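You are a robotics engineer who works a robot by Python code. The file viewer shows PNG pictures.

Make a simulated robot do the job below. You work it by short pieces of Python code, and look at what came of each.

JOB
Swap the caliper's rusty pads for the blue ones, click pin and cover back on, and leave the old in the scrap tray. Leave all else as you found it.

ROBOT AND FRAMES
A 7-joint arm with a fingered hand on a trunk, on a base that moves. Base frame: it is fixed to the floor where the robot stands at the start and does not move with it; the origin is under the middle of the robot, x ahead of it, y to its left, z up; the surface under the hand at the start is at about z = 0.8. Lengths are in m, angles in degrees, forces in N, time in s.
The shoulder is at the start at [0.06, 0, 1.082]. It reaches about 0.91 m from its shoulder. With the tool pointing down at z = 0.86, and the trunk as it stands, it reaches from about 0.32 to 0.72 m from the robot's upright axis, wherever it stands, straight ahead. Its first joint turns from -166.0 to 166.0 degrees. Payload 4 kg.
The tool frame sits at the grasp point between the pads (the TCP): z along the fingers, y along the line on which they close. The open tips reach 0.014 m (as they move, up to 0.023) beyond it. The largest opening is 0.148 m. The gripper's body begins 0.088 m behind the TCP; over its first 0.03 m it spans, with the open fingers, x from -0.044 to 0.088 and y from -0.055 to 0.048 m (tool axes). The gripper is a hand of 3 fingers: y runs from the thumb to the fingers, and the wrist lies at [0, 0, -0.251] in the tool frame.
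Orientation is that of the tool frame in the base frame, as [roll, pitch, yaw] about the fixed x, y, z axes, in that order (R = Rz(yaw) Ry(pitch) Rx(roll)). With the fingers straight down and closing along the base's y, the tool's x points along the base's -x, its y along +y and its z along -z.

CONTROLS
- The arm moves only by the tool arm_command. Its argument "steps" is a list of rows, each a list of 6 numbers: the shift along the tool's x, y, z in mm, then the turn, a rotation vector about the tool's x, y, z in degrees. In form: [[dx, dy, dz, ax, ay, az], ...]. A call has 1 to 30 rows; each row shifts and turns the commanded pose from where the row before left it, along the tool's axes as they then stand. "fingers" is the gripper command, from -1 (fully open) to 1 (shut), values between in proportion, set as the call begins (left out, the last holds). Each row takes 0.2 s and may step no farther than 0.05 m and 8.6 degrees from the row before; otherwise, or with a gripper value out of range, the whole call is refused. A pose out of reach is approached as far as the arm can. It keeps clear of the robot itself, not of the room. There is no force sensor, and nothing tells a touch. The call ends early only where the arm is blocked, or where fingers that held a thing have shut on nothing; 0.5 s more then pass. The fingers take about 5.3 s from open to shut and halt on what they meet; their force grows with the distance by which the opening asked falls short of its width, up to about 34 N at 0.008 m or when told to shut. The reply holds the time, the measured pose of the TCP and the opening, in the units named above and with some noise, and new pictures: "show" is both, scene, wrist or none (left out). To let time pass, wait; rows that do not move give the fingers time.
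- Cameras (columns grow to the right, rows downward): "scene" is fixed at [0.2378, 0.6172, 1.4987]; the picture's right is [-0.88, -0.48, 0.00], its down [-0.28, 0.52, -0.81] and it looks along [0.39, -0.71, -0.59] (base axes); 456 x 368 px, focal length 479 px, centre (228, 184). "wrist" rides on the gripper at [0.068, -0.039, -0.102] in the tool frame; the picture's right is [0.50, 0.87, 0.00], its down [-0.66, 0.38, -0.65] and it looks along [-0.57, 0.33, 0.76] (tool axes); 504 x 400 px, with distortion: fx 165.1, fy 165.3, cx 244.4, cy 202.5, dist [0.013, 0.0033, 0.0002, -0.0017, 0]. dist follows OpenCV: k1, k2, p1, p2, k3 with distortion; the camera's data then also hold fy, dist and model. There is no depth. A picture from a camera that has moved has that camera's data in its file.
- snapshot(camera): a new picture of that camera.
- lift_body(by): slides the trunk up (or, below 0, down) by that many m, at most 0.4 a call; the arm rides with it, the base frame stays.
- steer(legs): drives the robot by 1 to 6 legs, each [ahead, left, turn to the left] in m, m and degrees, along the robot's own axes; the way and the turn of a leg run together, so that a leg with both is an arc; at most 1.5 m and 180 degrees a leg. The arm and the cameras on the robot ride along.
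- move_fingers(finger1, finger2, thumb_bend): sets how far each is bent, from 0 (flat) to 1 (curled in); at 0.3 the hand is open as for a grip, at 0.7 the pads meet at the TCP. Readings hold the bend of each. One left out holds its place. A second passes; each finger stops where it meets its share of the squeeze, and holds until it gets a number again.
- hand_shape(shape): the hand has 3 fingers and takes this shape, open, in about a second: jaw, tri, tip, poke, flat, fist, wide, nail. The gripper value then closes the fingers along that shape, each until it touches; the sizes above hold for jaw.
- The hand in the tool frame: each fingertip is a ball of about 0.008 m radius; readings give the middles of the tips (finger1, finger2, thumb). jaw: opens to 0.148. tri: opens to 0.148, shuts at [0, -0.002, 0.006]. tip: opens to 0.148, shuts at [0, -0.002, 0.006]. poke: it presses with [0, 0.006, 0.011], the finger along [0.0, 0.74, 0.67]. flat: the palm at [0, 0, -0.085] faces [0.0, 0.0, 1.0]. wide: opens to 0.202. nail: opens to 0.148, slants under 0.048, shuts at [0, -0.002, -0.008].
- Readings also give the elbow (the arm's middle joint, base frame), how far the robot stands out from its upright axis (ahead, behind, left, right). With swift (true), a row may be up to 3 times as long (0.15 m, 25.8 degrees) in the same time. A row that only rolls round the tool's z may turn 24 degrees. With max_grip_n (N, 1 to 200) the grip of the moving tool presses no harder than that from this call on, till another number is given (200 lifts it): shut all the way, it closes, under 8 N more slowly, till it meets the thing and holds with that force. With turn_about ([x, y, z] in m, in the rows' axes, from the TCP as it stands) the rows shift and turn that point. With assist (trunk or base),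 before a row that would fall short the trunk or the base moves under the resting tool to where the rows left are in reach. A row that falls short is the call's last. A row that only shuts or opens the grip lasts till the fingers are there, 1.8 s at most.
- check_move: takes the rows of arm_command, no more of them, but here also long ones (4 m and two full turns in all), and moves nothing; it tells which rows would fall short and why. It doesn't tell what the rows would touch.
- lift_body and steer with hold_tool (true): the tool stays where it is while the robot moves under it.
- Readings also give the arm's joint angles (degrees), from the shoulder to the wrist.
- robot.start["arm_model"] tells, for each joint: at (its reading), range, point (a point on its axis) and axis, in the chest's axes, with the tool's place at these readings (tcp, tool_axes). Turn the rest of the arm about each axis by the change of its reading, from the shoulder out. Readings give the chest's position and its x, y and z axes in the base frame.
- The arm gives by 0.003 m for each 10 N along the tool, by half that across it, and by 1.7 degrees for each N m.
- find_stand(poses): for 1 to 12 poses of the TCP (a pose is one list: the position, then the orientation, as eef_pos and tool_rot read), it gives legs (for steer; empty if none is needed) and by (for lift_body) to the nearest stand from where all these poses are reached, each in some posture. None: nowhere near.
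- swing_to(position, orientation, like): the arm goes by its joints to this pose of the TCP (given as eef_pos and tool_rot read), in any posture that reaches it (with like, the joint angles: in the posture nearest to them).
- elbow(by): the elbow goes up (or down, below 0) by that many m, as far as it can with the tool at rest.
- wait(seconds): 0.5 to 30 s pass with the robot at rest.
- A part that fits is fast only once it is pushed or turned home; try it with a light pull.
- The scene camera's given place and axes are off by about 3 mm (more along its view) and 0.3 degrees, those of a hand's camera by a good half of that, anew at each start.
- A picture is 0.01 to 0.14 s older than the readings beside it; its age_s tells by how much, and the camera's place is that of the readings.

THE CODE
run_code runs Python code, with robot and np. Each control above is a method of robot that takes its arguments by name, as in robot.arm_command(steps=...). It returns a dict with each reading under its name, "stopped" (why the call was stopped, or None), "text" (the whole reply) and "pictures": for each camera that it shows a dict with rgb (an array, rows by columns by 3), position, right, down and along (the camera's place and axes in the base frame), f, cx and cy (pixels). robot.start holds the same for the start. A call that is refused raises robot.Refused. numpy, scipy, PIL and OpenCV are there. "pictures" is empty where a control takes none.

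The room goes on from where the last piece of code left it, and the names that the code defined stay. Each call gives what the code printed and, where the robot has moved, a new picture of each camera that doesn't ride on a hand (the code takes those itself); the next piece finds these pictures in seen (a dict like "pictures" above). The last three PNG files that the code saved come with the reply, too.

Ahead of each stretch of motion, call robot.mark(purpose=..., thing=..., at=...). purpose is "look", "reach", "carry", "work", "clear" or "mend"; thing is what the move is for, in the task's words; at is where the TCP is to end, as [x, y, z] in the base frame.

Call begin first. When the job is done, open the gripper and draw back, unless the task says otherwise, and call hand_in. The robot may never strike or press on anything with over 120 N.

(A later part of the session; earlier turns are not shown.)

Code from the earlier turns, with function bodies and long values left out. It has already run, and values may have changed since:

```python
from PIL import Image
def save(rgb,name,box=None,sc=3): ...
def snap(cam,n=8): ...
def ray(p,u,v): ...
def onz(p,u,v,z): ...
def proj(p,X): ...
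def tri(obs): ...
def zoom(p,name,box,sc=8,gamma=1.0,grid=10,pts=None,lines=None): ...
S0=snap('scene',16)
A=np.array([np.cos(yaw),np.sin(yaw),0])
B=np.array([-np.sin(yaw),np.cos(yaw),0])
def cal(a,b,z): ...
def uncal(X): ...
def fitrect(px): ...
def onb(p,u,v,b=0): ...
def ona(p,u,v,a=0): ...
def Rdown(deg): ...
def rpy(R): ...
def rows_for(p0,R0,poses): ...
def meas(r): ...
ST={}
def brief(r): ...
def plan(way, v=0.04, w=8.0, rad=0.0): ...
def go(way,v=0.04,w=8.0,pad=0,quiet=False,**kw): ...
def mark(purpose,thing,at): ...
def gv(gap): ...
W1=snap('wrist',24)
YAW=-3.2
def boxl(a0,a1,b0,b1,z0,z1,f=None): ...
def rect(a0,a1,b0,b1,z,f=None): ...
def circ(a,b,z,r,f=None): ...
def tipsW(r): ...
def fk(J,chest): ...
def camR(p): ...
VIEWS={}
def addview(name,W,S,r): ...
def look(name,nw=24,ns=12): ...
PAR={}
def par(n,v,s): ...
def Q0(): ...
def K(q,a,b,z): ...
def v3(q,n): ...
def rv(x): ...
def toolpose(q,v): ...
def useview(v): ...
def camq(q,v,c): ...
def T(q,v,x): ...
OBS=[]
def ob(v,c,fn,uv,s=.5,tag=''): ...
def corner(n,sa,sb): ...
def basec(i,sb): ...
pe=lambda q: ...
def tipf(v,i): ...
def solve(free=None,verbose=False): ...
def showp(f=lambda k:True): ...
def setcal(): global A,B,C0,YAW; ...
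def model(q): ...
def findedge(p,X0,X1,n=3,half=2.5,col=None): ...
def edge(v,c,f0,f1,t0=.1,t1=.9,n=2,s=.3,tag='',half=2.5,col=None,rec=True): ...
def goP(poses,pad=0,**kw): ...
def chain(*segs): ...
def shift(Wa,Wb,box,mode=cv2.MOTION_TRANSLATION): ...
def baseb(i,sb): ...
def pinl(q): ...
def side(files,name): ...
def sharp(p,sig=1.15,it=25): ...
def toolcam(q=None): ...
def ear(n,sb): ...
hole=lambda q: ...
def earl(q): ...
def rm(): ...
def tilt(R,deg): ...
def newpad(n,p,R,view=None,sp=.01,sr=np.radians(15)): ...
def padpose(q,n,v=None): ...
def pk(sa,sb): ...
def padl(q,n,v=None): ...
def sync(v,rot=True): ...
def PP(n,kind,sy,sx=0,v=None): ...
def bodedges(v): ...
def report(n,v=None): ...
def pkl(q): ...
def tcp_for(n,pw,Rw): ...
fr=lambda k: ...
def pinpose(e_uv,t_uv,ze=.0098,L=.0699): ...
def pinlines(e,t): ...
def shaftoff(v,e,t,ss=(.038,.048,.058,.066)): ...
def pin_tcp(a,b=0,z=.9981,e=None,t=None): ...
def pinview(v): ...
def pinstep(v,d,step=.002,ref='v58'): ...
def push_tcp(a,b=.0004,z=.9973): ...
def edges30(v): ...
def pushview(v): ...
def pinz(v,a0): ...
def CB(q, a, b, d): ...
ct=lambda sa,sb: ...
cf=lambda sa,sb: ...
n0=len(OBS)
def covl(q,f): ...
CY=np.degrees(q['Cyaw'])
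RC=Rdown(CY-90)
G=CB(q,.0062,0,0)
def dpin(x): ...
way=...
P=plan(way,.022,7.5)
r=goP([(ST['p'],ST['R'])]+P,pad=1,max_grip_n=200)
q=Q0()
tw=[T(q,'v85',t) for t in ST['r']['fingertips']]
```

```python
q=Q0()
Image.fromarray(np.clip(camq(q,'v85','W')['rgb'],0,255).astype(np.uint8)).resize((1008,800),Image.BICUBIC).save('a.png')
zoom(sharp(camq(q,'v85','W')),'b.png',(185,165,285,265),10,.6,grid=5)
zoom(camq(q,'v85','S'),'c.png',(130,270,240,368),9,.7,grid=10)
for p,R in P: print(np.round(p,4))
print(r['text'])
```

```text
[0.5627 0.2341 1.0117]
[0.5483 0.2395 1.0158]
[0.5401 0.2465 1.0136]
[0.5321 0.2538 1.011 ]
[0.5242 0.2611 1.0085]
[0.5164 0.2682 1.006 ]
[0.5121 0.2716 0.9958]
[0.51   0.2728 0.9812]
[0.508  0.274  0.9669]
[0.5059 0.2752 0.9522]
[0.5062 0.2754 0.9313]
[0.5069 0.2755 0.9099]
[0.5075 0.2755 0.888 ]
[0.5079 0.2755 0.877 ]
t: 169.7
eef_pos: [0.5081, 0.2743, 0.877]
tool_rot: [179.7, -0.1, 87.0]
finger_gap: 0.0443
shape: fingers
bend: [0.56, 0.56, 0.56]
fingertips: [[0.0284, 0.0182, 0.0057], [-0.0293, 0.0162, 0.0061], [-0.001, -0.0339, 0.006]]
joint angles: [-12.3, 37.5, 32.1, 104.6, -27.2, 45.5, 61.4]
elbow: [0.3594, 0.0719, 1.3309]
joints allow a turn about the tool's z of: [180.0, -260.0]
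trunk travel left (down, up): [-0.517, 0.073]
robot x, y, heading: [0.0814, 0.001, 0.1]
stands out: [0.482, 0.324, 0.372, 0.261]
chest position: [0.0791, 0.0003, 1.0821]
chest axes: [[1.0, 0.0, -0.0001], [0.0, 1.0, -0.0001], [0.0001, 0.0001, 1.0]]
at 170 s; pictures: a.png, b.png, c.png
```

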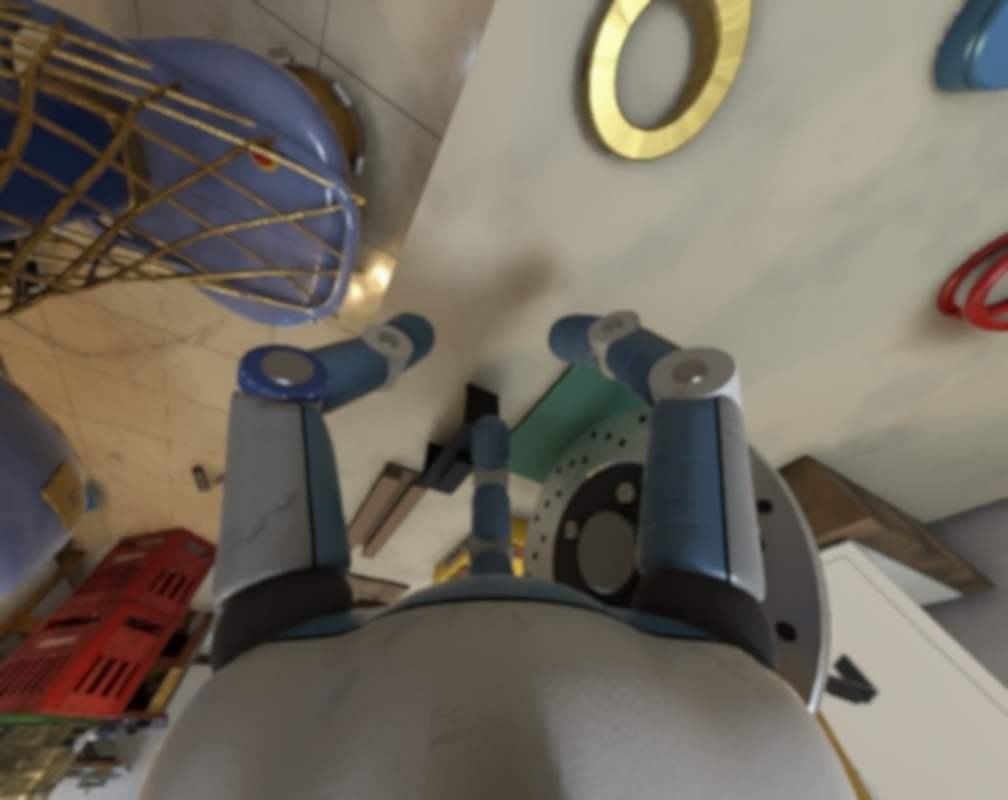

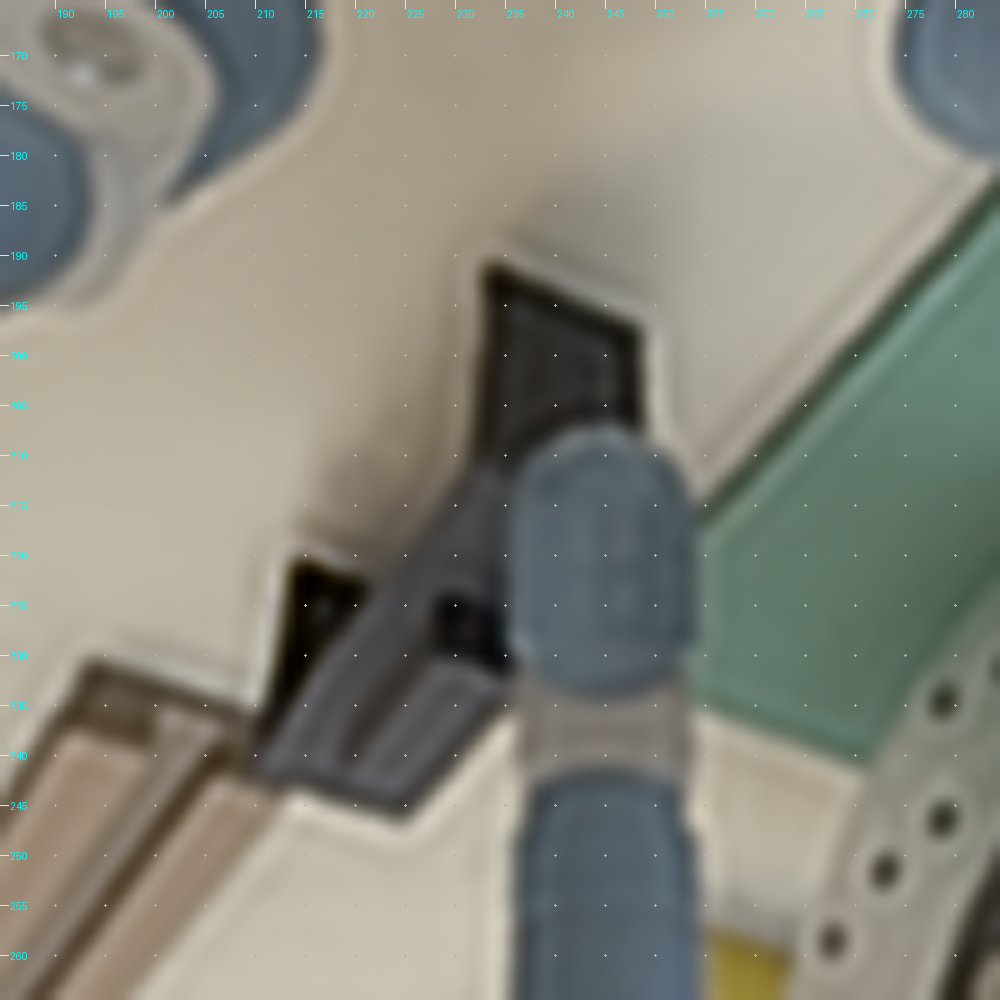

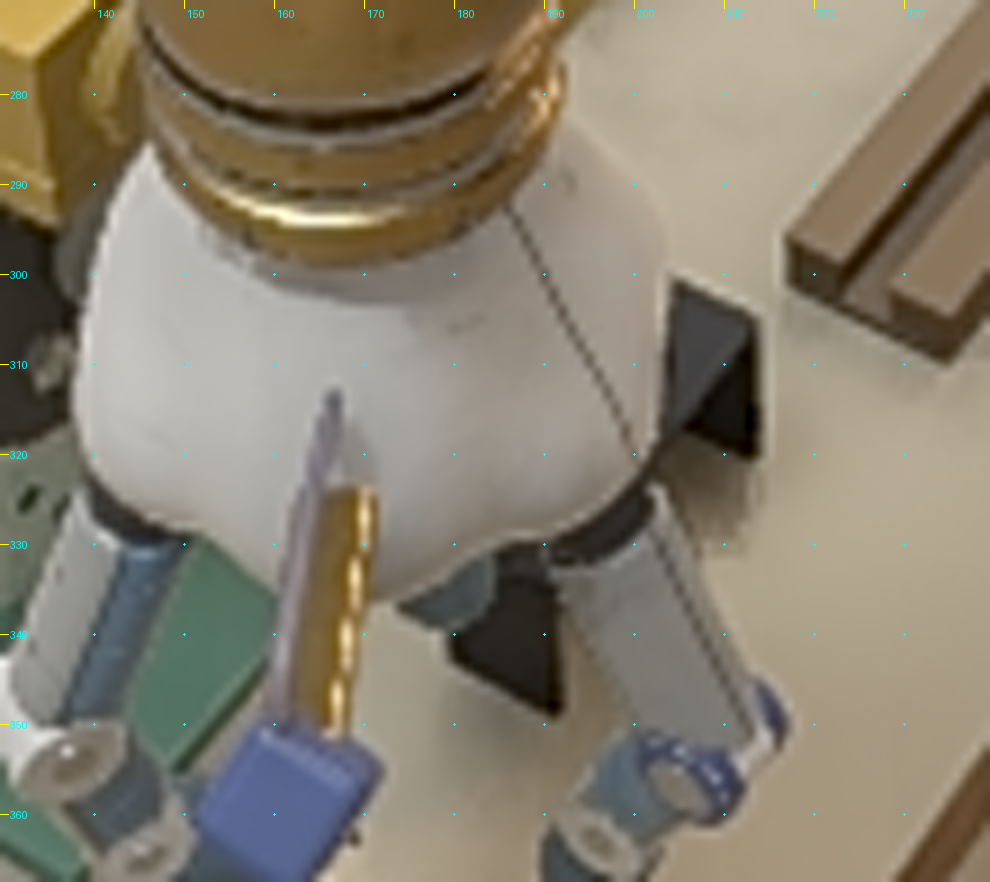

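```python
del OBS[n0:]
par('Cx',.52,.03); par('Cy',.19,.03); par('Cyaw',-.06,.3); par('Cz',.8415,.002); par('Cfz',.8005,.002)
cf=lambda sa,sb:(lambda q:CB(q,sa*q['cov_a'],sb*q['cov_b'],q['Cz']-q['Cfz']))
for v,c,f,uv in [('v85','W',cf(-1,1),(232.4,189.8)),('v85','W',cf(1,1),(248.8,196.8)),('v85','W',ct(-1,1),(231.6,210.3)),('v85','W',ct(-1,-1),(209.2,242.2)),('v85','W',ct(1,-1),(224.8,247)),
  ('v85','S',ct(-1,-1),(213.8,304.6)),('v85','S',cf(-1,1),(191.2,349.7)),('v85','S',cf(1,1),(179.3,342.8))]:
    ob(v,c,f,uv,.5,'covb')
solve(lambda k:k in('Cx','Cy','Cyaw','Cz','Cfz') or k.startswith('v85')); q=Q0()
for k in('Cx','Cy','Cyaw','Cz','Cfz'): print(k,PAR[k])
for v,c,fn,uv,s,tag in OBS[n0:]: print(v,c,np.round(proj(camq(q,v,c),fn(q))[0]-uv,2))
print(uncal(CB(q,0,0,0)), toolpose(q,'v85')[0])
zoom(sharp(camq(q,'v85','W')),'a.png',(185,165,285,265),10,.6,grid=5,lines=covl(q,lambda a,b,d:CB(q,a,b,d)))
S0=camq(q,'v84','S')['rgb']; S1=camq(q,'v85','S')['rgb']; S8=camq(q,'v8','S')['rgb']
Image.fromarray(np.clip(np.hstack([S0,S1]),0,255).astype(np.uint8)).resize((1824,736),Image.BICUBIC).save('b.png')
W1=camq(q,'v85','W')['rgb']; W8=camq(q,'v8','W')['rgb']
Image.fromarray(np.clip(np.hstack([W8,W1]),0,255).astype(np.uint8)).resize((1764,700),Image.BICUBIC).save('c.png')
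```

```text
cost 329.1 n 675
Cx {'v': np.float64(0.5299697300150907), 'v0': 0.52, 's': 0.03, 'sd': np.float64(0.000574164473192303)}
Cy {'v': np.float64(0.1826673830938245), 'v0': 0.19, 's': 0.03, 'sd': np.float64(0.000930831181401568)}
Cyaw {'v': np.float64(-0.03999625851450396), 'v0': -0.06, 's': 0.3, 'sd': np.float64(0.008564448975393261)}
Cz {'v': np.float64(0.8412352384375014), 'v0': 0.8415, 's': 0.002, 'sd': np.float64(0.0009713658856493685)}
Cfz {'v': np.float64(0.8009559704945249), 'v0': 0.8005, 's': 0.002, 'sd': np.float64(0.0014264907356085893)}
v85 W [0.57 0.01]
v85 W [ 0.11 -0.01]
v85 W [-0.23 -0.1 ]
v85 W [-0.19 -0.01]
v85 W [0.32 0.11]
v85 S [ 0.32 -0.02]
v85 S [ 0.34 -0.09]
v85 S [-0.08  0.12]
[-0.0781 -0.0421  0.8412] [0.5089 0.2741 0.8769]
Traceback (most recent call last):
  File "code110", line 12, in <module>
    S0=camq(q,'v84','S')['rgb']; S1=camq(q,'v85','S')['rgb']; S8=camq(q,'v8','S')['rgb']
                                    ~~~~^^^^^^^^^^^^^
  File "code12", line 30, in camq
    R=rv(v3(q,'sr'))@RS; p=S0['position']+v3(q,'s'); d=dict(VIEWS[v]['S'])
                           ~~^^^^^^^^^^^^
IndexError: only integers, slices (`:`), ellipsis (`...`), numpy.newaxis (`None`) and integer or boolean arrays are valid indices
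at 170 s; pictures: a.png
```

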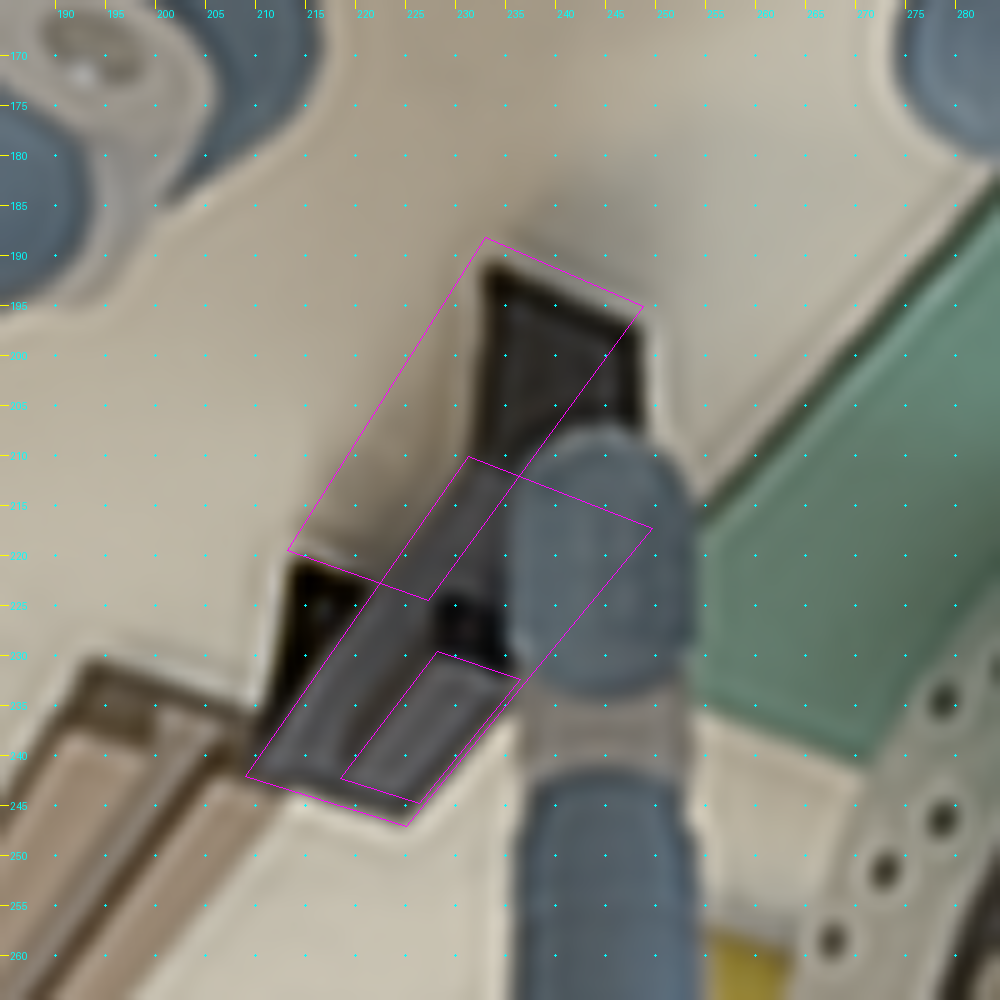

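```python
S0=VIEWS['v0']['S']
print(S0['position'], robot.start['pictures']['scene']['position'])
q=Q0()
im0=camq(q,'v84','S')['rgb']; im1=camq(q,'v85','S')['rgb']
Image.fromarray(np.clip(np.hstack([im0,im1]),0,255).astype(np.uint8)).resize((1824,736),Image.BICUBIC).save('a.png')
Lx=rect(-.0316,.0316,-.0405,.0405,.9866)+rect(-.0316,.0316,-.0405,.0405,.935)+circ(-.037,-.019,.962,.015)+circ(-.037,.019,.962,.015)
zoom(camq(q,'v84','S'),'b.png',(90,230,200,368),7,.7,lines=Lx)
zoom(sharp(camq(q,'v81','W')),'c.png',(185,130,295,225),9,.7,lines=Lx)
```

```text
[0.2378 0.6172 1.4987] [0.2378 0.6172 1.4987]
at 170 s; pictures: a.png, b.png, c.png
```

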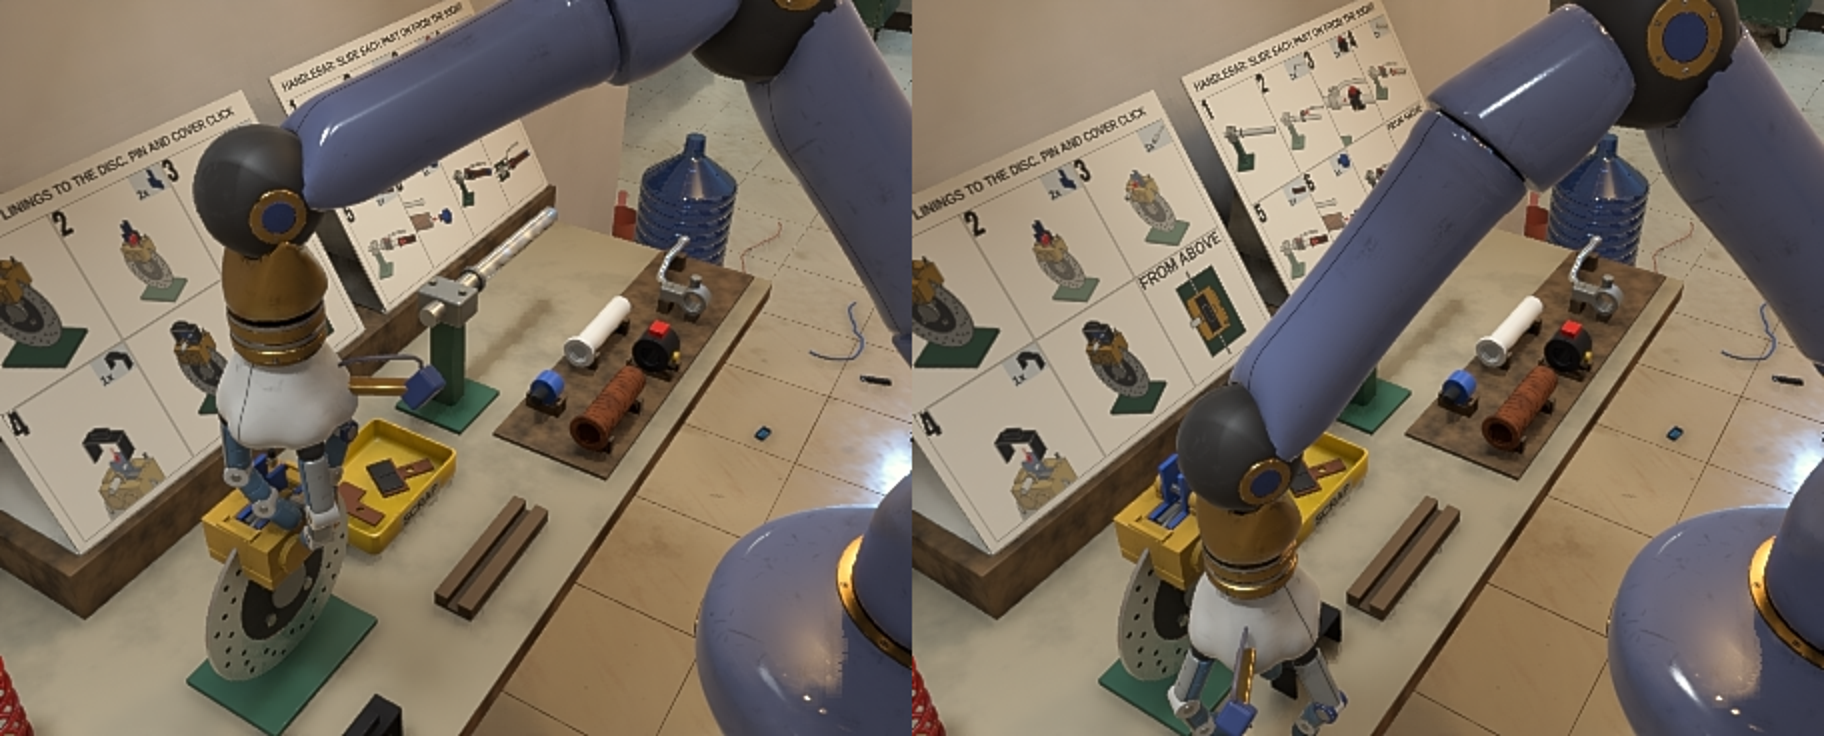

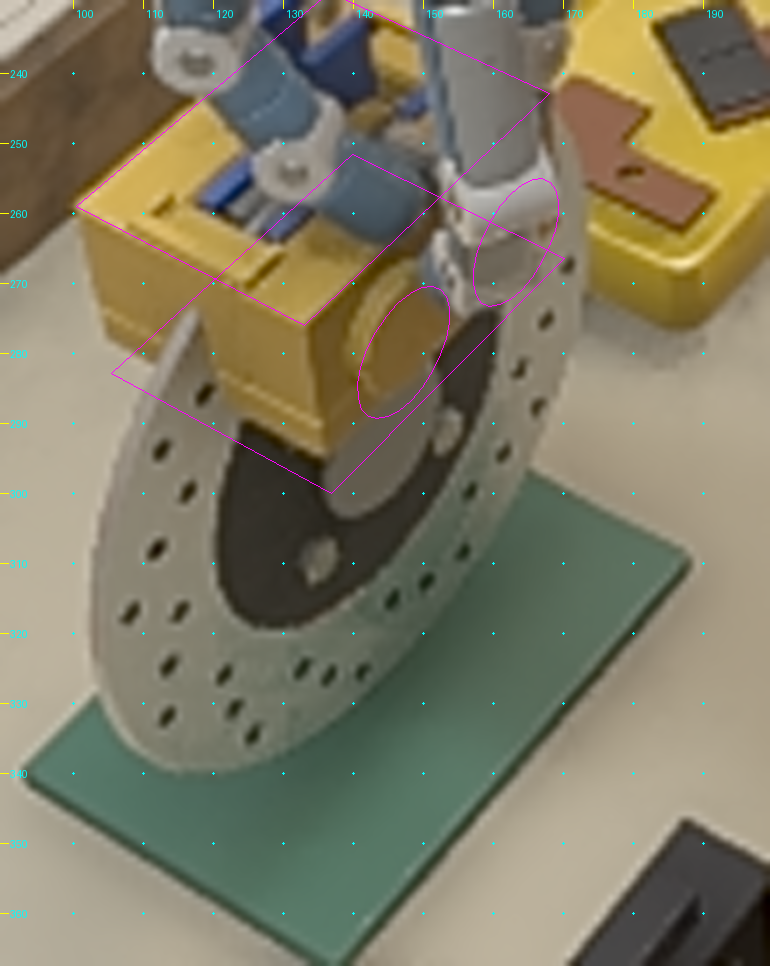

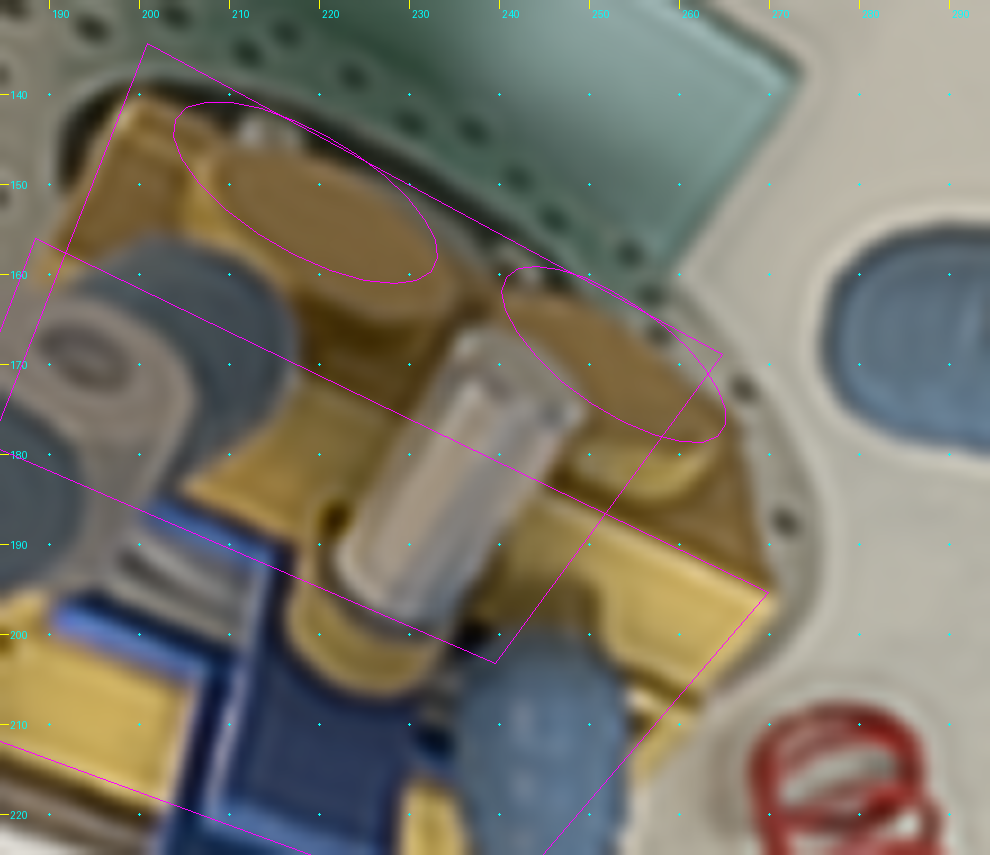

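```python
q=Q0()
OB=[]
for b_ in np.linspace(-.0405,.0405,28):
    for z_ in np.linspace(.944,.9866,15): OB.append(cal(-.0316,b_,z_))
for a_ in np.linspace(-.0316,.0316,20):
    for z_ in np.linspace(.944,.9866,15): OB+= [cal(a_,-.0405,z_),cal(a_,.0405,z_)]
for s_ in (-1,1):
    for r_ in (.005,.01,.0155): OB+=circ(-.037,s_*.018,.967,r_)[0]
for a_ in np.linspace(-.0474,-.02,6): OB+=circ(a_,0,.998,.0063)[0]
for r_ in np.linspace(.01,.088,10): OB+=circ(-.004 if r_>.05 else -.015,0,.893,r_)[0]
for b_ in (-.009,0,.009): OB+=[cal(-.0116,b_,1.023),cal(.0116,b_,1.023)]
OB=np.array(OB)
prof=np.array([(-.086,.050),(-.12,.050),(-.14,.040),(-.16,.036),(-.22,.036),(-.251,.047),(-.29,.03)])
def clr(p,R):
    X=(OB-p)@R; rad=np.hypot(X[:,0],X[:,1]); d=1
    for zz in np.linspace(-.086,-.29,60):
        rr=np.interp(-zz,-prof[:,0],prof[:,1]); d=min(d,np.min(np.where(rad>rr,np.hypot(rad-rr,X[:,2]-zz),np.where(abs(X[:,2]-zz)<.002,rad-rr,abs(X[:,2]-zz)))))
    return d
CY=np.degrees(q['Cyaw']); RC=Rdown(CY-90)
CA=np.array([np.cos(q['Cyaw']),np.sin(q['Cyaw']),0]); CBv=np.cross([0,0,1.],CA)
def lean(th,ph): return rv(-CBv*np.radians(th))@rv(CA*np.radians(ph))@RC
print(lean(10,0)[:,2],lean(0,10)[:,2])
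tp=np.array([[.006,.0035,.0065],[-.006,.0035,.0065],[0,-.023,.0055]])
for th in (0,3,5,8,10,12):
    s=''
    for ph in (0,10,15,20,25,30):
        Rl=lean(th,ph); c_=CB(q,0,-.001,-.009)-Rl@np.array([0,-.0097,.006])
        h=[(c_+Rl@t)[2]-q['Cz'] for t in tp]
        s+=' | ph%d clr %.1f h %s'%(ph,clr(c_,Rl)*1000,np.round(np.array(h)*1000,0))
    print(th,s)
print('now',clr(*toolpose(q,'v85')),'v8',clr(*toolpose(q,'v8')))
```

```text
[ 0.1735 -0.0069 -0.9848] [ 0.0069  0.1735 -0.9848]
0  | ph0 clr -17.3 h [ 9.  9. 10.] | ph10 clr -9.1 h [10.  7.  9.] | ph15 clr -5.0 h [10.  7.  9.] | ph20 clr 1.7 h [11.  6.  9.] | ph25 clr 7.4 h [11.  6.  9.] | ph30 clr 14.6 h [12.  6.  9.]
3  | ph0 clr -11.5 h [9. 9. 9.] | ph10 clr -4.5 h [10.  8.  9.] | ph15 clr -0.8 h [11.  8.  9.] | ph20 clr 4.7 h [11.  7.  9.] | ph25 clr 10.8 h [12.  7.  9.] | ph30 clr 17.5 h [12.  6.  9.]
5  | ph0 clr -7.7 h [10. 10.  8.] | ph10 clr -1.6 h [11.  9.  8.] | ph15 clr 2.4 h [11.  8.  8.] | ph20 clr 7.4 h [12.  8.  8.] | ph25 clr 13.2 h [12.  7.  8.] | ph30 clr 19.6 h [13.  7.  8.]
8  | ph0 clr -2.4 h [10. 10.  8.] | ph10 clr 3.5 h [11.  9.  8.] | ph15 clr 7.1 h [12.  9.  8.] | ph20 clr 11.5 h [12.  8.  8.] | ph25 clr 16.9 h [13.  8.  8.] | ph30 clr 23.0 h [13.  7.  8.]
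10  | ph0 clr 1.7 h [11. 11.  7.] | ph10 clr 6.8 h [12. 10.  7.] | ph15 clr 10.1 h [12.  9.  7.] | ph20 clr 14.4 h [13.  9.  7.] | ph25 clr 19.5 h [13.  8.  7.] | ph30 clr 25.3 h [14.  8.  7.]
12  | ph0 clr 4.4 h [11. 11.  7.] | ph10 clr 10.1 h [12. 10.  7.] | ph15 clr 13.3 h [13. 10.  7.] | ph20 clr 17.4 h [13.  9.  7.] | ph25 clr 22.2 h [14.  9.  7.] | ph30 clr 27.8 h [14.  8.  7.]
now 0.019553095275028874 v8 0.023505457744715103
at 170 s; pictures: none, as the robot has not moved
```

```python
q=Q0(); sync('v85')
RL=lean(4,21)
GC=CB(q,0,-.001,-.0088)-RL@np.array([0,-.0105,.006])
print(GC,uncal(GC),clr(GC,RL))
PRE=GC+np.array([0,0,.017])
way=[(cal(-.108,.0,.882),lean(4,11)),(cal(-.090,-.040,.880),lean(4,20)),(PRE,RL)]
PP=plan(way,.018,4)
print([round(clr(p_,R_)*1000,1) for p_,R_ in PP])
ck=robot.check_move(steps=rows_for(ST['p'],ST['R'],PP+[(GC,RL)])); print(ck['text'])
```

```text
[0.5399 0.1791 0.8564] [-0.068  -0.045   0.8564] 0.006534348143164189
[np.float64(16.8), np.float64(13.4), np.float64(16.2), np.float64(19.6), np.float64(17.8), np.float64(19.5), np.float64(11.0), np.float64(6.5)]
every row is in reach
fingertips at the last pose, as now bent (base frame): [[0.557, 0.209, 0.862], [0.556, 0.155, 0.841], [0.505, 0.184, 0.848]]
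at 170 s; pictures: scene
```

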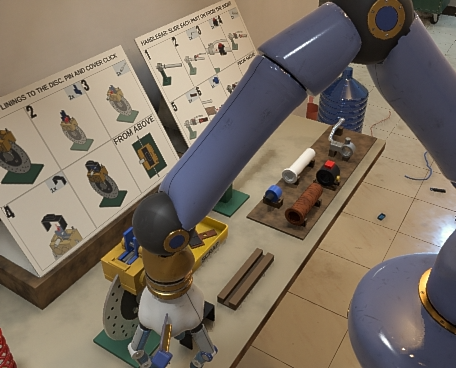

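```python
mark('reach','cover',GC)
r=robot.move_fingers(finger1=0.707,finger2=0.707,thumb_bend=0.575); brief(r)
r=goP(PP,pad=1)
look('v86'); q=Q0()
tw=[T(q,'v86',t) for t in ST['r']['fingertips']]
zoom(sharp(camq(q,'v86','W')),'a.png',(190,110,295,220),9,.6,lines=covl(q,lambda a,b,d:CB(q,a,b,d)),pts=tw,grid=5)
zoom(camq(q,'v86','S'),'b.png',(150,265,240,360),10,.7,grid=5,lines=covl(q,lambda a,b,d:CB(q,a,b,d)),pts=tw)
```

```text
t 170.8 stop None p [0.5082 0.2745 0.8773] cal [-0.1054  0.0483  0.8773] rot [179.8, -0.1, 87.1] gap 0.0216 bend [0.69, 0.69, 0.58]
  tips [[0.0074, 0.0043, 0.0057], [-0.0081, 0.0041, 0.0067], [0.0007, -0.0314, 0.0053]] J [-12.3, 37.5, 32.1, 104.6, -27.2, 45.5, 61.4] chest [0.0792, 0.0004, 1.0821]
  err mm [-0.7  0.4  0.4] deg [0.04 0.08 0.08]
t 173.0 stop None p [0.5381 0.1793 0.8729] cal [-0.0698 -0.0449  0.8729] rot [176.2, -20.8, 88.9] gap 0.0215 bend [0.7, 0.7, 0.58]
  tips [[0.007, 0.0045, 0.0067], [-0.0066, 0.0038, 0.0058], [0.0007, -0.0314, 0.0053]] J [26.0, 38.0, 48.1, 120.0, -20.2, 24.3, 32.8] chest [0.0792, 0.0003, 1.0819]
  err mm [-1.8  0.2 -0.5] deg [-0.14  0.45 -0.17]
v86 eef [-0.0698 -0.0449  0.8729] cam [-0.0674 -0.0442  0.8727] fk [-0.068  -0.0447  0.8725] cmd [-0.068  -0.045   0.8734] rot [176.31 -20.82  88.9 ]
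at 173 s; pictures: scene, a.png, b.png
```

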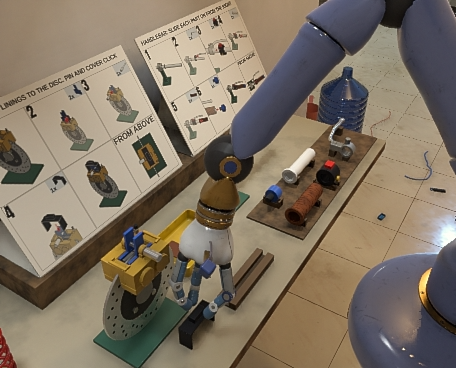

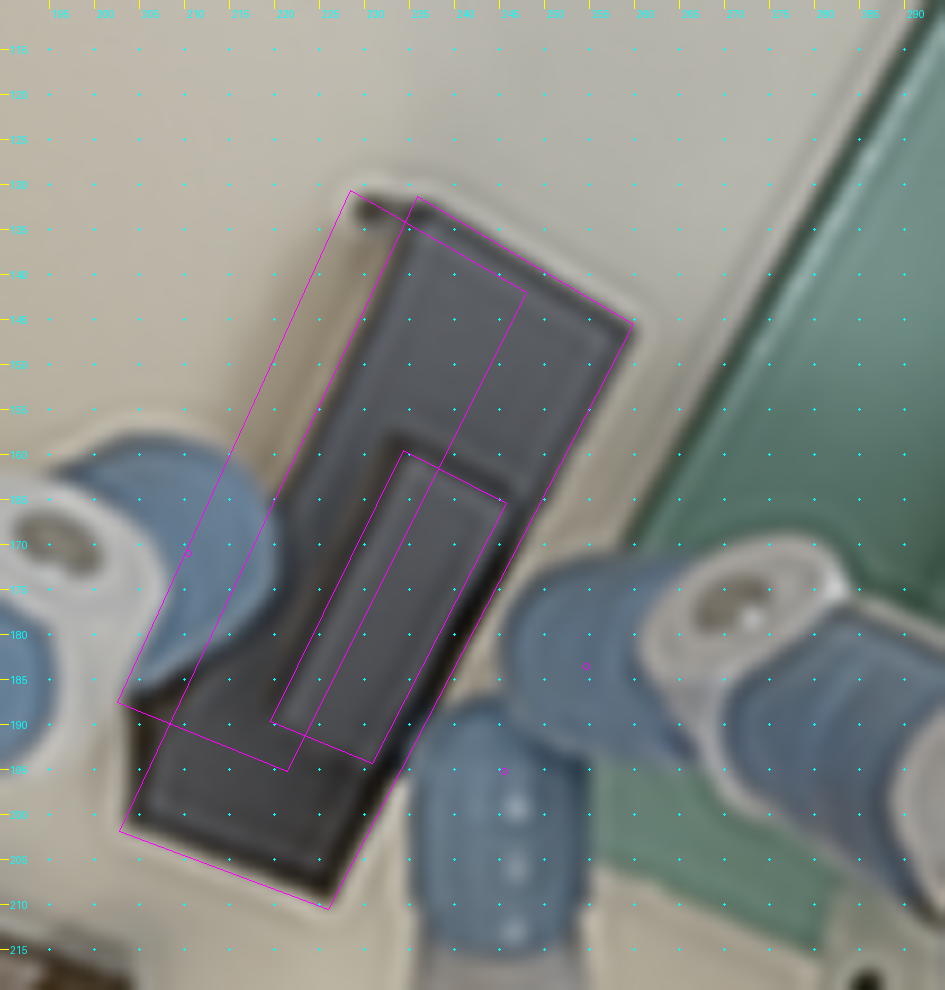

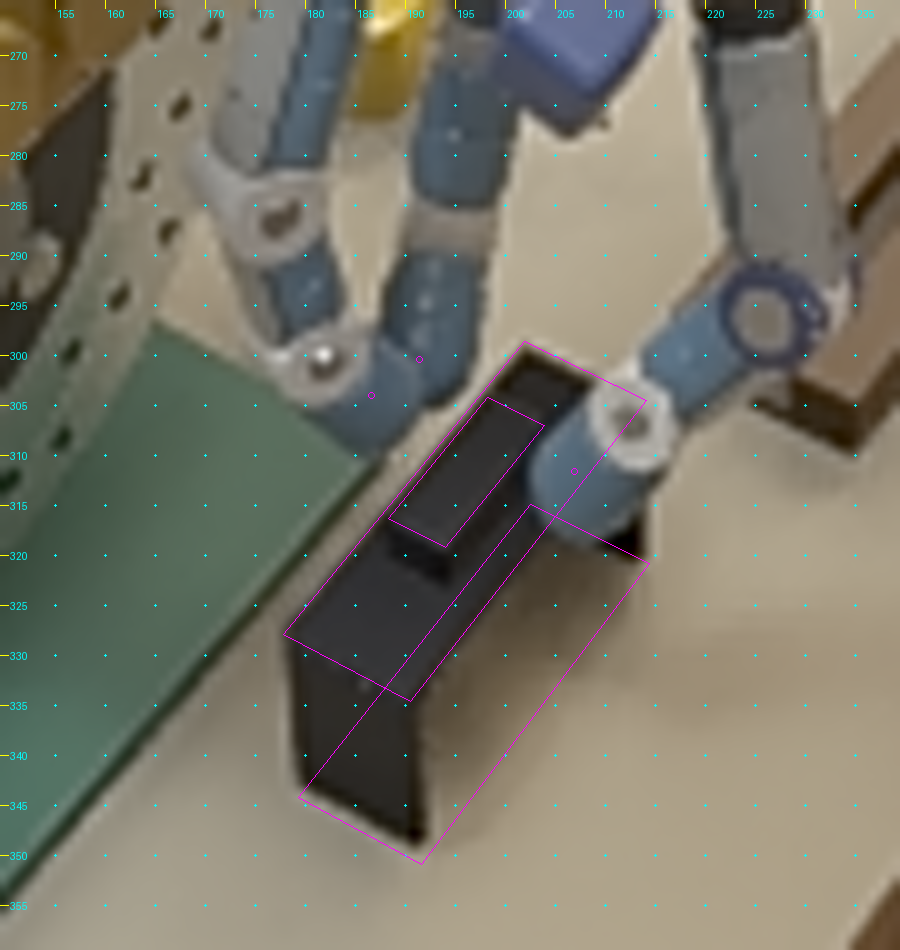

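```python
par('cov_h',.041,.002)
for v,c,f,uv in [('v86','W',ct(1,1),(260.3,145.6)),('v86','W',ct(1,-1),(226.6,210.3)),('v86','W',ct(-1,-1),(202.9,201.6)),('v86','S',ct(1,1),(177.7,327.7)),('v86','S',ct(1,-1),(202,298.6)),('v86','S',ct(-1,1),(190.5,334.5))]: ob(v,c,f,uv,.4,'covb')
solve(lambda k:k in('Cx','Cy','Cyaw','Cz','Cfz') or k[:3] in('v85','v86')); q=Q0()
def inC(q,x):
    c,s=np.cos(q['Cyaw']),np.sin(q['Cyaw']); d=x-np.array([q['Cx'],q['Cy'],q['Cz']]); return np.round(np.array([c*d[0]+s*d[1],-s*d[0]+c*d[1],d[2]])*1000,1)
tw=[T(q,'v86',t) for t in ST['r']['fingertips']]; tc=[inC(q,t) for t in tw]; print(tc,np.degrees(q['Cyaw']),q['Cz'],q['Cfz'])
da=14.6-(tc[0][0]+tc[1][0])/2; dz=8.5-tc[2][2]; db=-0.5-tc[2][1]
print(da,db,dz)
assert abs(da)<2 and -20<dz<-14
mark('reach','cover',GC)
r=go([(ST['p']+CA*da/1000+CBv*db/1000+np.array([0,0,dz/1000]),RL)],v=.006,pad=1)
look('v87'); q=Q0()
tw=[T(q,'v87',t) for t in ST['r']['fingertips']]; print([inC(q,t) for t in tw])
zoom(sharp(camq(q,'v87','W')),'a.png',(190,120,295,230),9,.6,lines=covl(q,lambda a,b,d:CB(q,a,b,d)),pts=tw,grid=5)
zoom(camq(q,'v87','S'),'b.png',(150,265,240,360),10,.7,grid=5,lines=covl(q,lambda a,b,d:CB(q,a,b,d)),pts=tw)
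zoom(camq(q,'v87','S'),'c.png',(95,205,185,285),11,.8,grid=5,lines=circ(-.0474,0,.9978,.0062))
```

```text
cost 331.2 n 687
[array([14.,  6., 28.]), array([13.5, -7. , 24. ]), array([-21.8,  -0.4,  24.9])] -2.410899684516377 0.8413563157071245 0.800934075535452
0.8499999999999996 -0.09999999999999998 -16.4
t 174.5 stop None p [0.5415 0.1799 0.8571] cal [-0.0664 -0.0441  0.8571] rot [176.1, -20.8, 88.9] gap 0.0219 bend [0.69, 0.71, 0.58]
  tips [[0.0077, 0.0039, 0.0059], [-0.0053, 0.0024, 0.0044], [0.0007, -0.0314, 0.0053]] J [24.1, 39.7, 45.7, 119.9, -21.4, 22.2, 33.1] chest [0.0789, 0.0001, 1.082]
  err mm [0.7 0.9 0.1] deg [-0.14  0.36 -0.21]
v87 eef [-0.0664 -0.0441  0.8571] cam [-0.0673 -0.0448  0.8579] fk [-0.0665 -0.0442  0.8574] cmd [-0.0671 -0.0451  0.857 ] rot [176.13 -20.78  88.94]
[array([15.2,  6.6, 13.6]), array([13.9, -6. , 10.3]), array([-20. ,  -0.1,   9.5])]
at 174 s; pictures: scene, a.png, b.png, c.png
```

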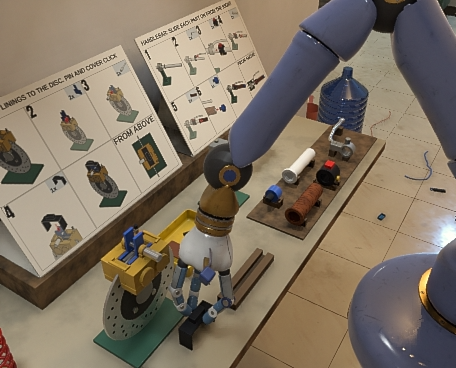

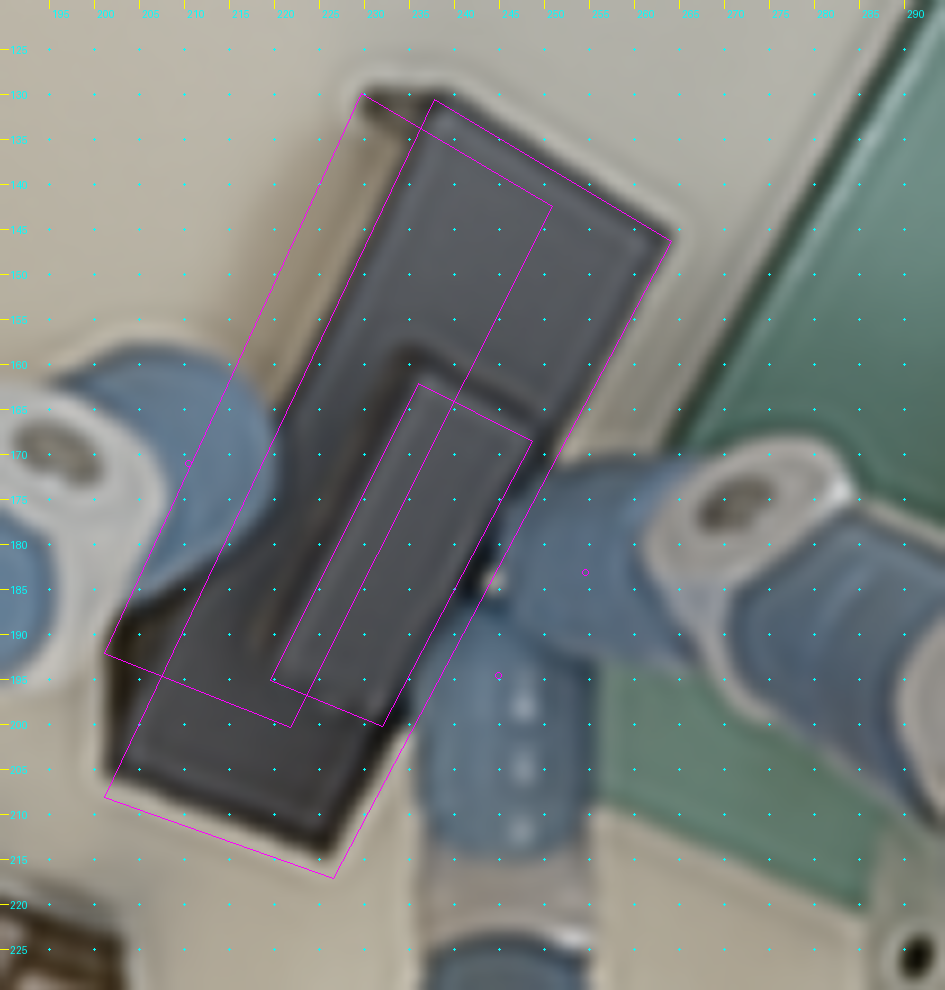

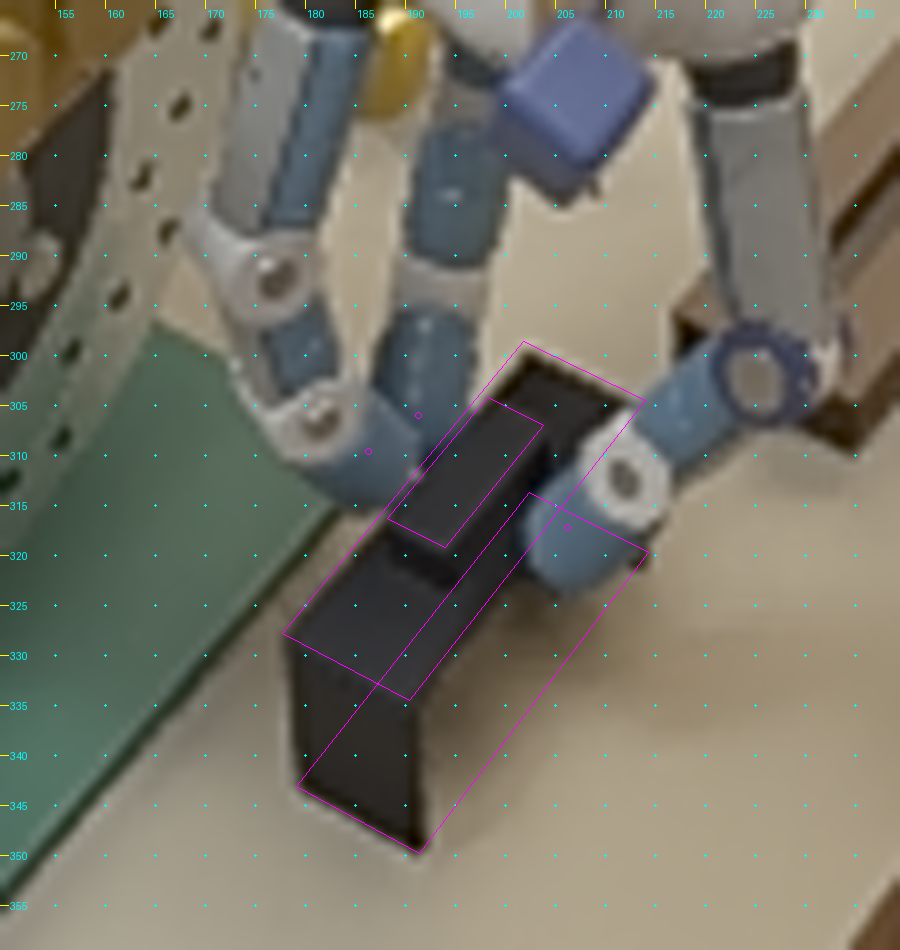

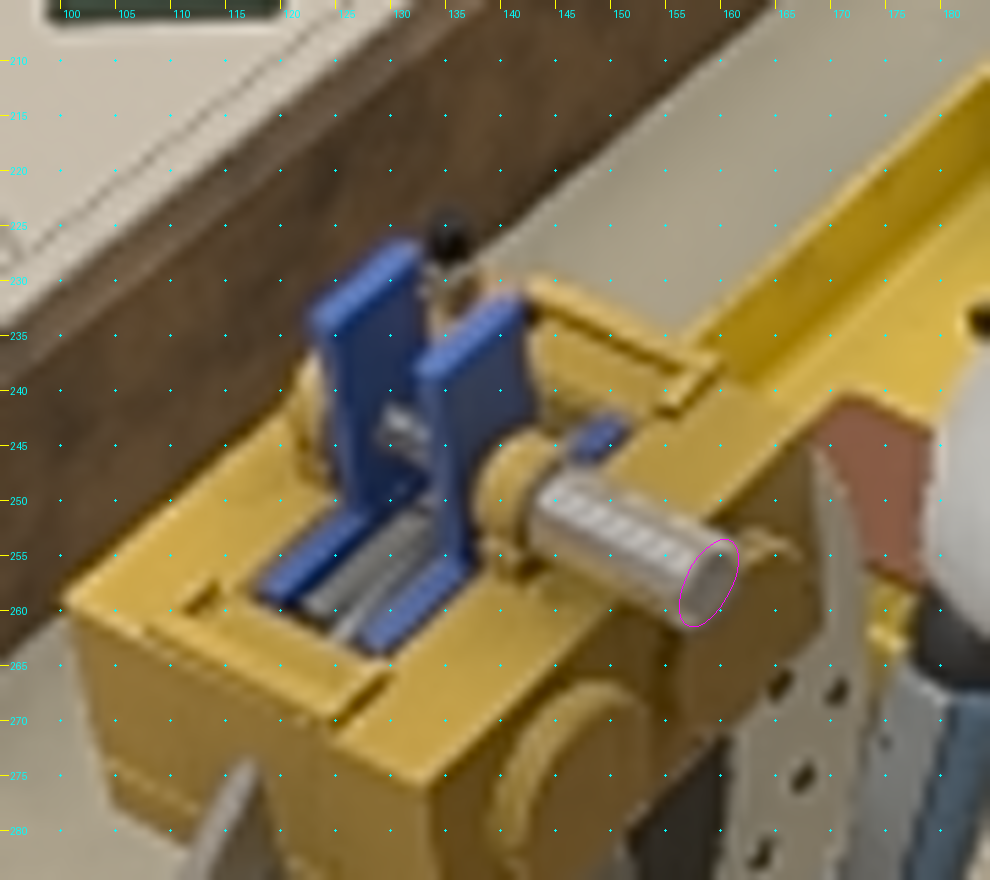

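```python
mark('reach','cover',ST['p'])
r=robot.move_fingers(thumb_bend=0.642); brief(r)
look('v88'); q=Q0()
tw=[T(q,'v88',t) for t in ST['r']['fingertips']]; print([inC(q,t) for t in tw])
zoom(sharp(camq(q,'v88','W')),'a.png',(190,120,295,230),9,.6,lines=covl(q,lambda a,b,d:CB(q,a,b,d)),pts=tw,grid=5)
zoom(camq(q,'v88','S'),'b.png',(165,285,230,360),13,.7,grid=5,lines=covl(q,lambda a,b,d:CB(q,a,b,d)),pts=tw)
```

```text
t 175.8 stop None p [0.5413 0.181  0.8593] cal [-0.0667 -0.043   0.8593] rot [176.0, -20.9, 89.0] gap 0.0119 bend [0.69, 0.69, 0.64]
  tips [[0.0062, 0.0049, 0.0072], [-0.0075, 0.0057, 0.0057], [0.0003, -0.0214, 0.0061]] J [24.2, 39.5, 45.9, 119.9, -21.3, 22.3, 33.1] chest [0.079, 0.0005, 1.081]
  err mm [0.5 2.  2.3] deg [-0.04  0.27 -0.14]
v88 eef [-0.0667 -0.043   0.8593] cam [-0.0671 -0.0456  0.8585] fk [-0.0663 -0.0437  0.859 ] cmd [-0.0671 -0.0451  0.857 ] rot [176.02 -20.83  88.95]
[array([16.3,  5.8, 13.3]), array([17.3, -7.5,  9.9]), array([-9.9, -0. , 10.6])]
at 176 s; pictures: scene, a.png, b.png
```

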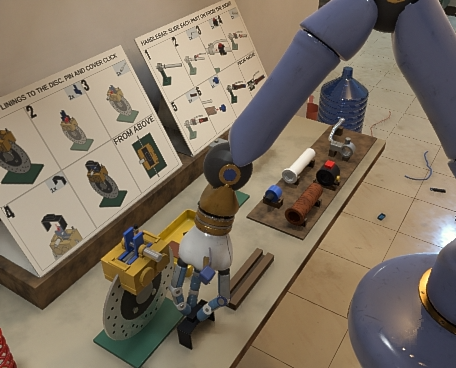

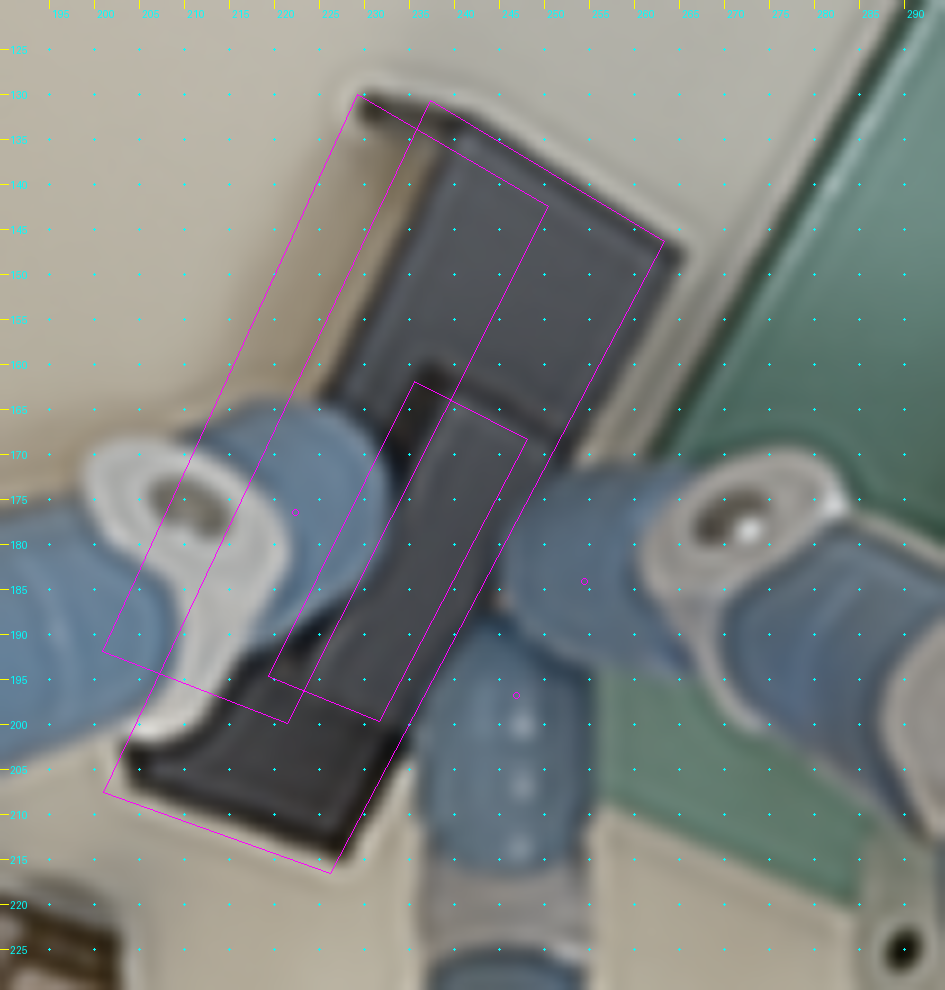

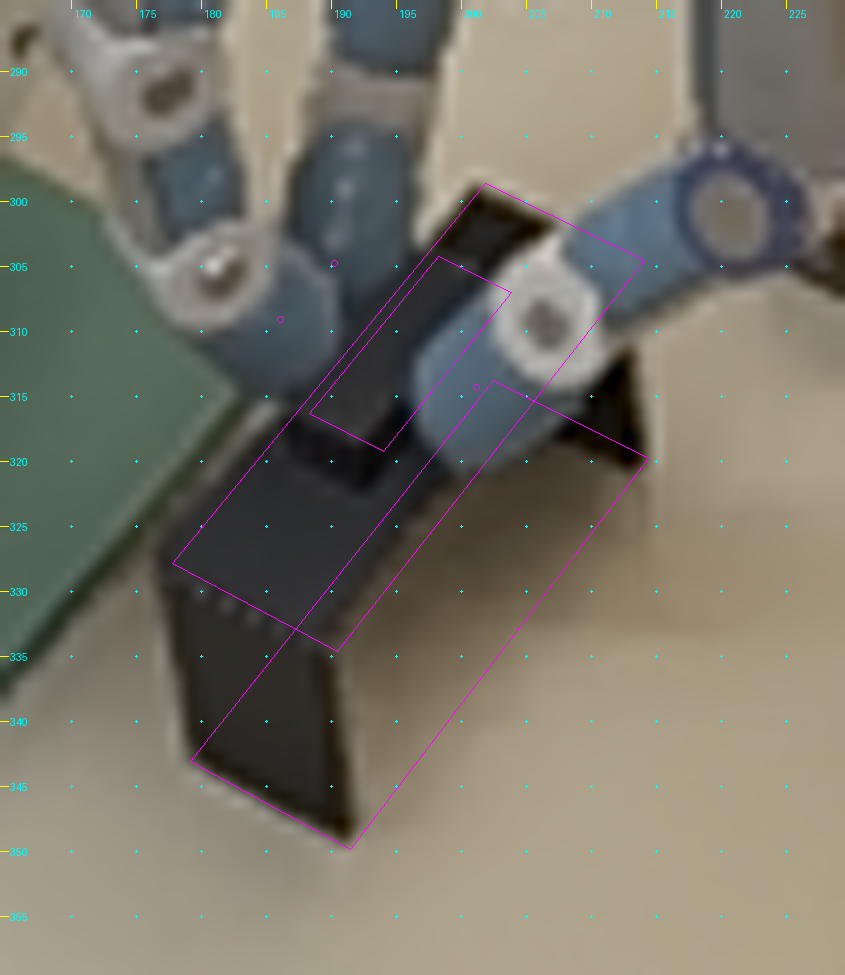

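```python
mark('carry','cover',cal(.008,-.003,1.045))
p0=ST['p'].copy()
way=[(p0+np.array([0,0,.006])-A*.001,RL),(p0+np.array([0,0,.016])-A*.008-B*.002,RL)]
r=go(way,v=.006,pad=1)
look('v89'); q=Q0()
zoom(sharp(camq(q,'v89','W')),'a.png',(190,120,295,230),9,.6,grid=5)
zoom(camq(q,'v89','S'),'b.png',(165,280,235,360),13,.6,grid=5)
```

```text
t 177.1 stop None p [0.5324 0.1772 0.8723] cal [-0.0753 -0.0474  0.8723] rot [176.2, -20.8, 88.9] gap 0.0116 bend [0.7, 0.69, 0.65]
  tips [[0.0072, 0.0052, 0.0063], [-0.0068, 0.0059, 0.0076], [0.0002, -0.0202, 0.0073]] J [26.6, 37.0, 48.4, 121.8, -19.7, 23.3, 32.4] chest [0.0794, 0.0006, 1.081]
  err mm [-0.3 -0.3 -0.7] deg [-0.14  0.45 -0.17]
v89 eef [-0.0753 -0.0474  0.8723] cam [-0.0766 -0.0478  0.8736] fk [-0.076  -0.0468  0.8729] cmd [-0.0751 -0.0471  0.873 ] rot [176.18 -20.78  88.94]
at 177 s; pictures: scene, a.png, b.png
```

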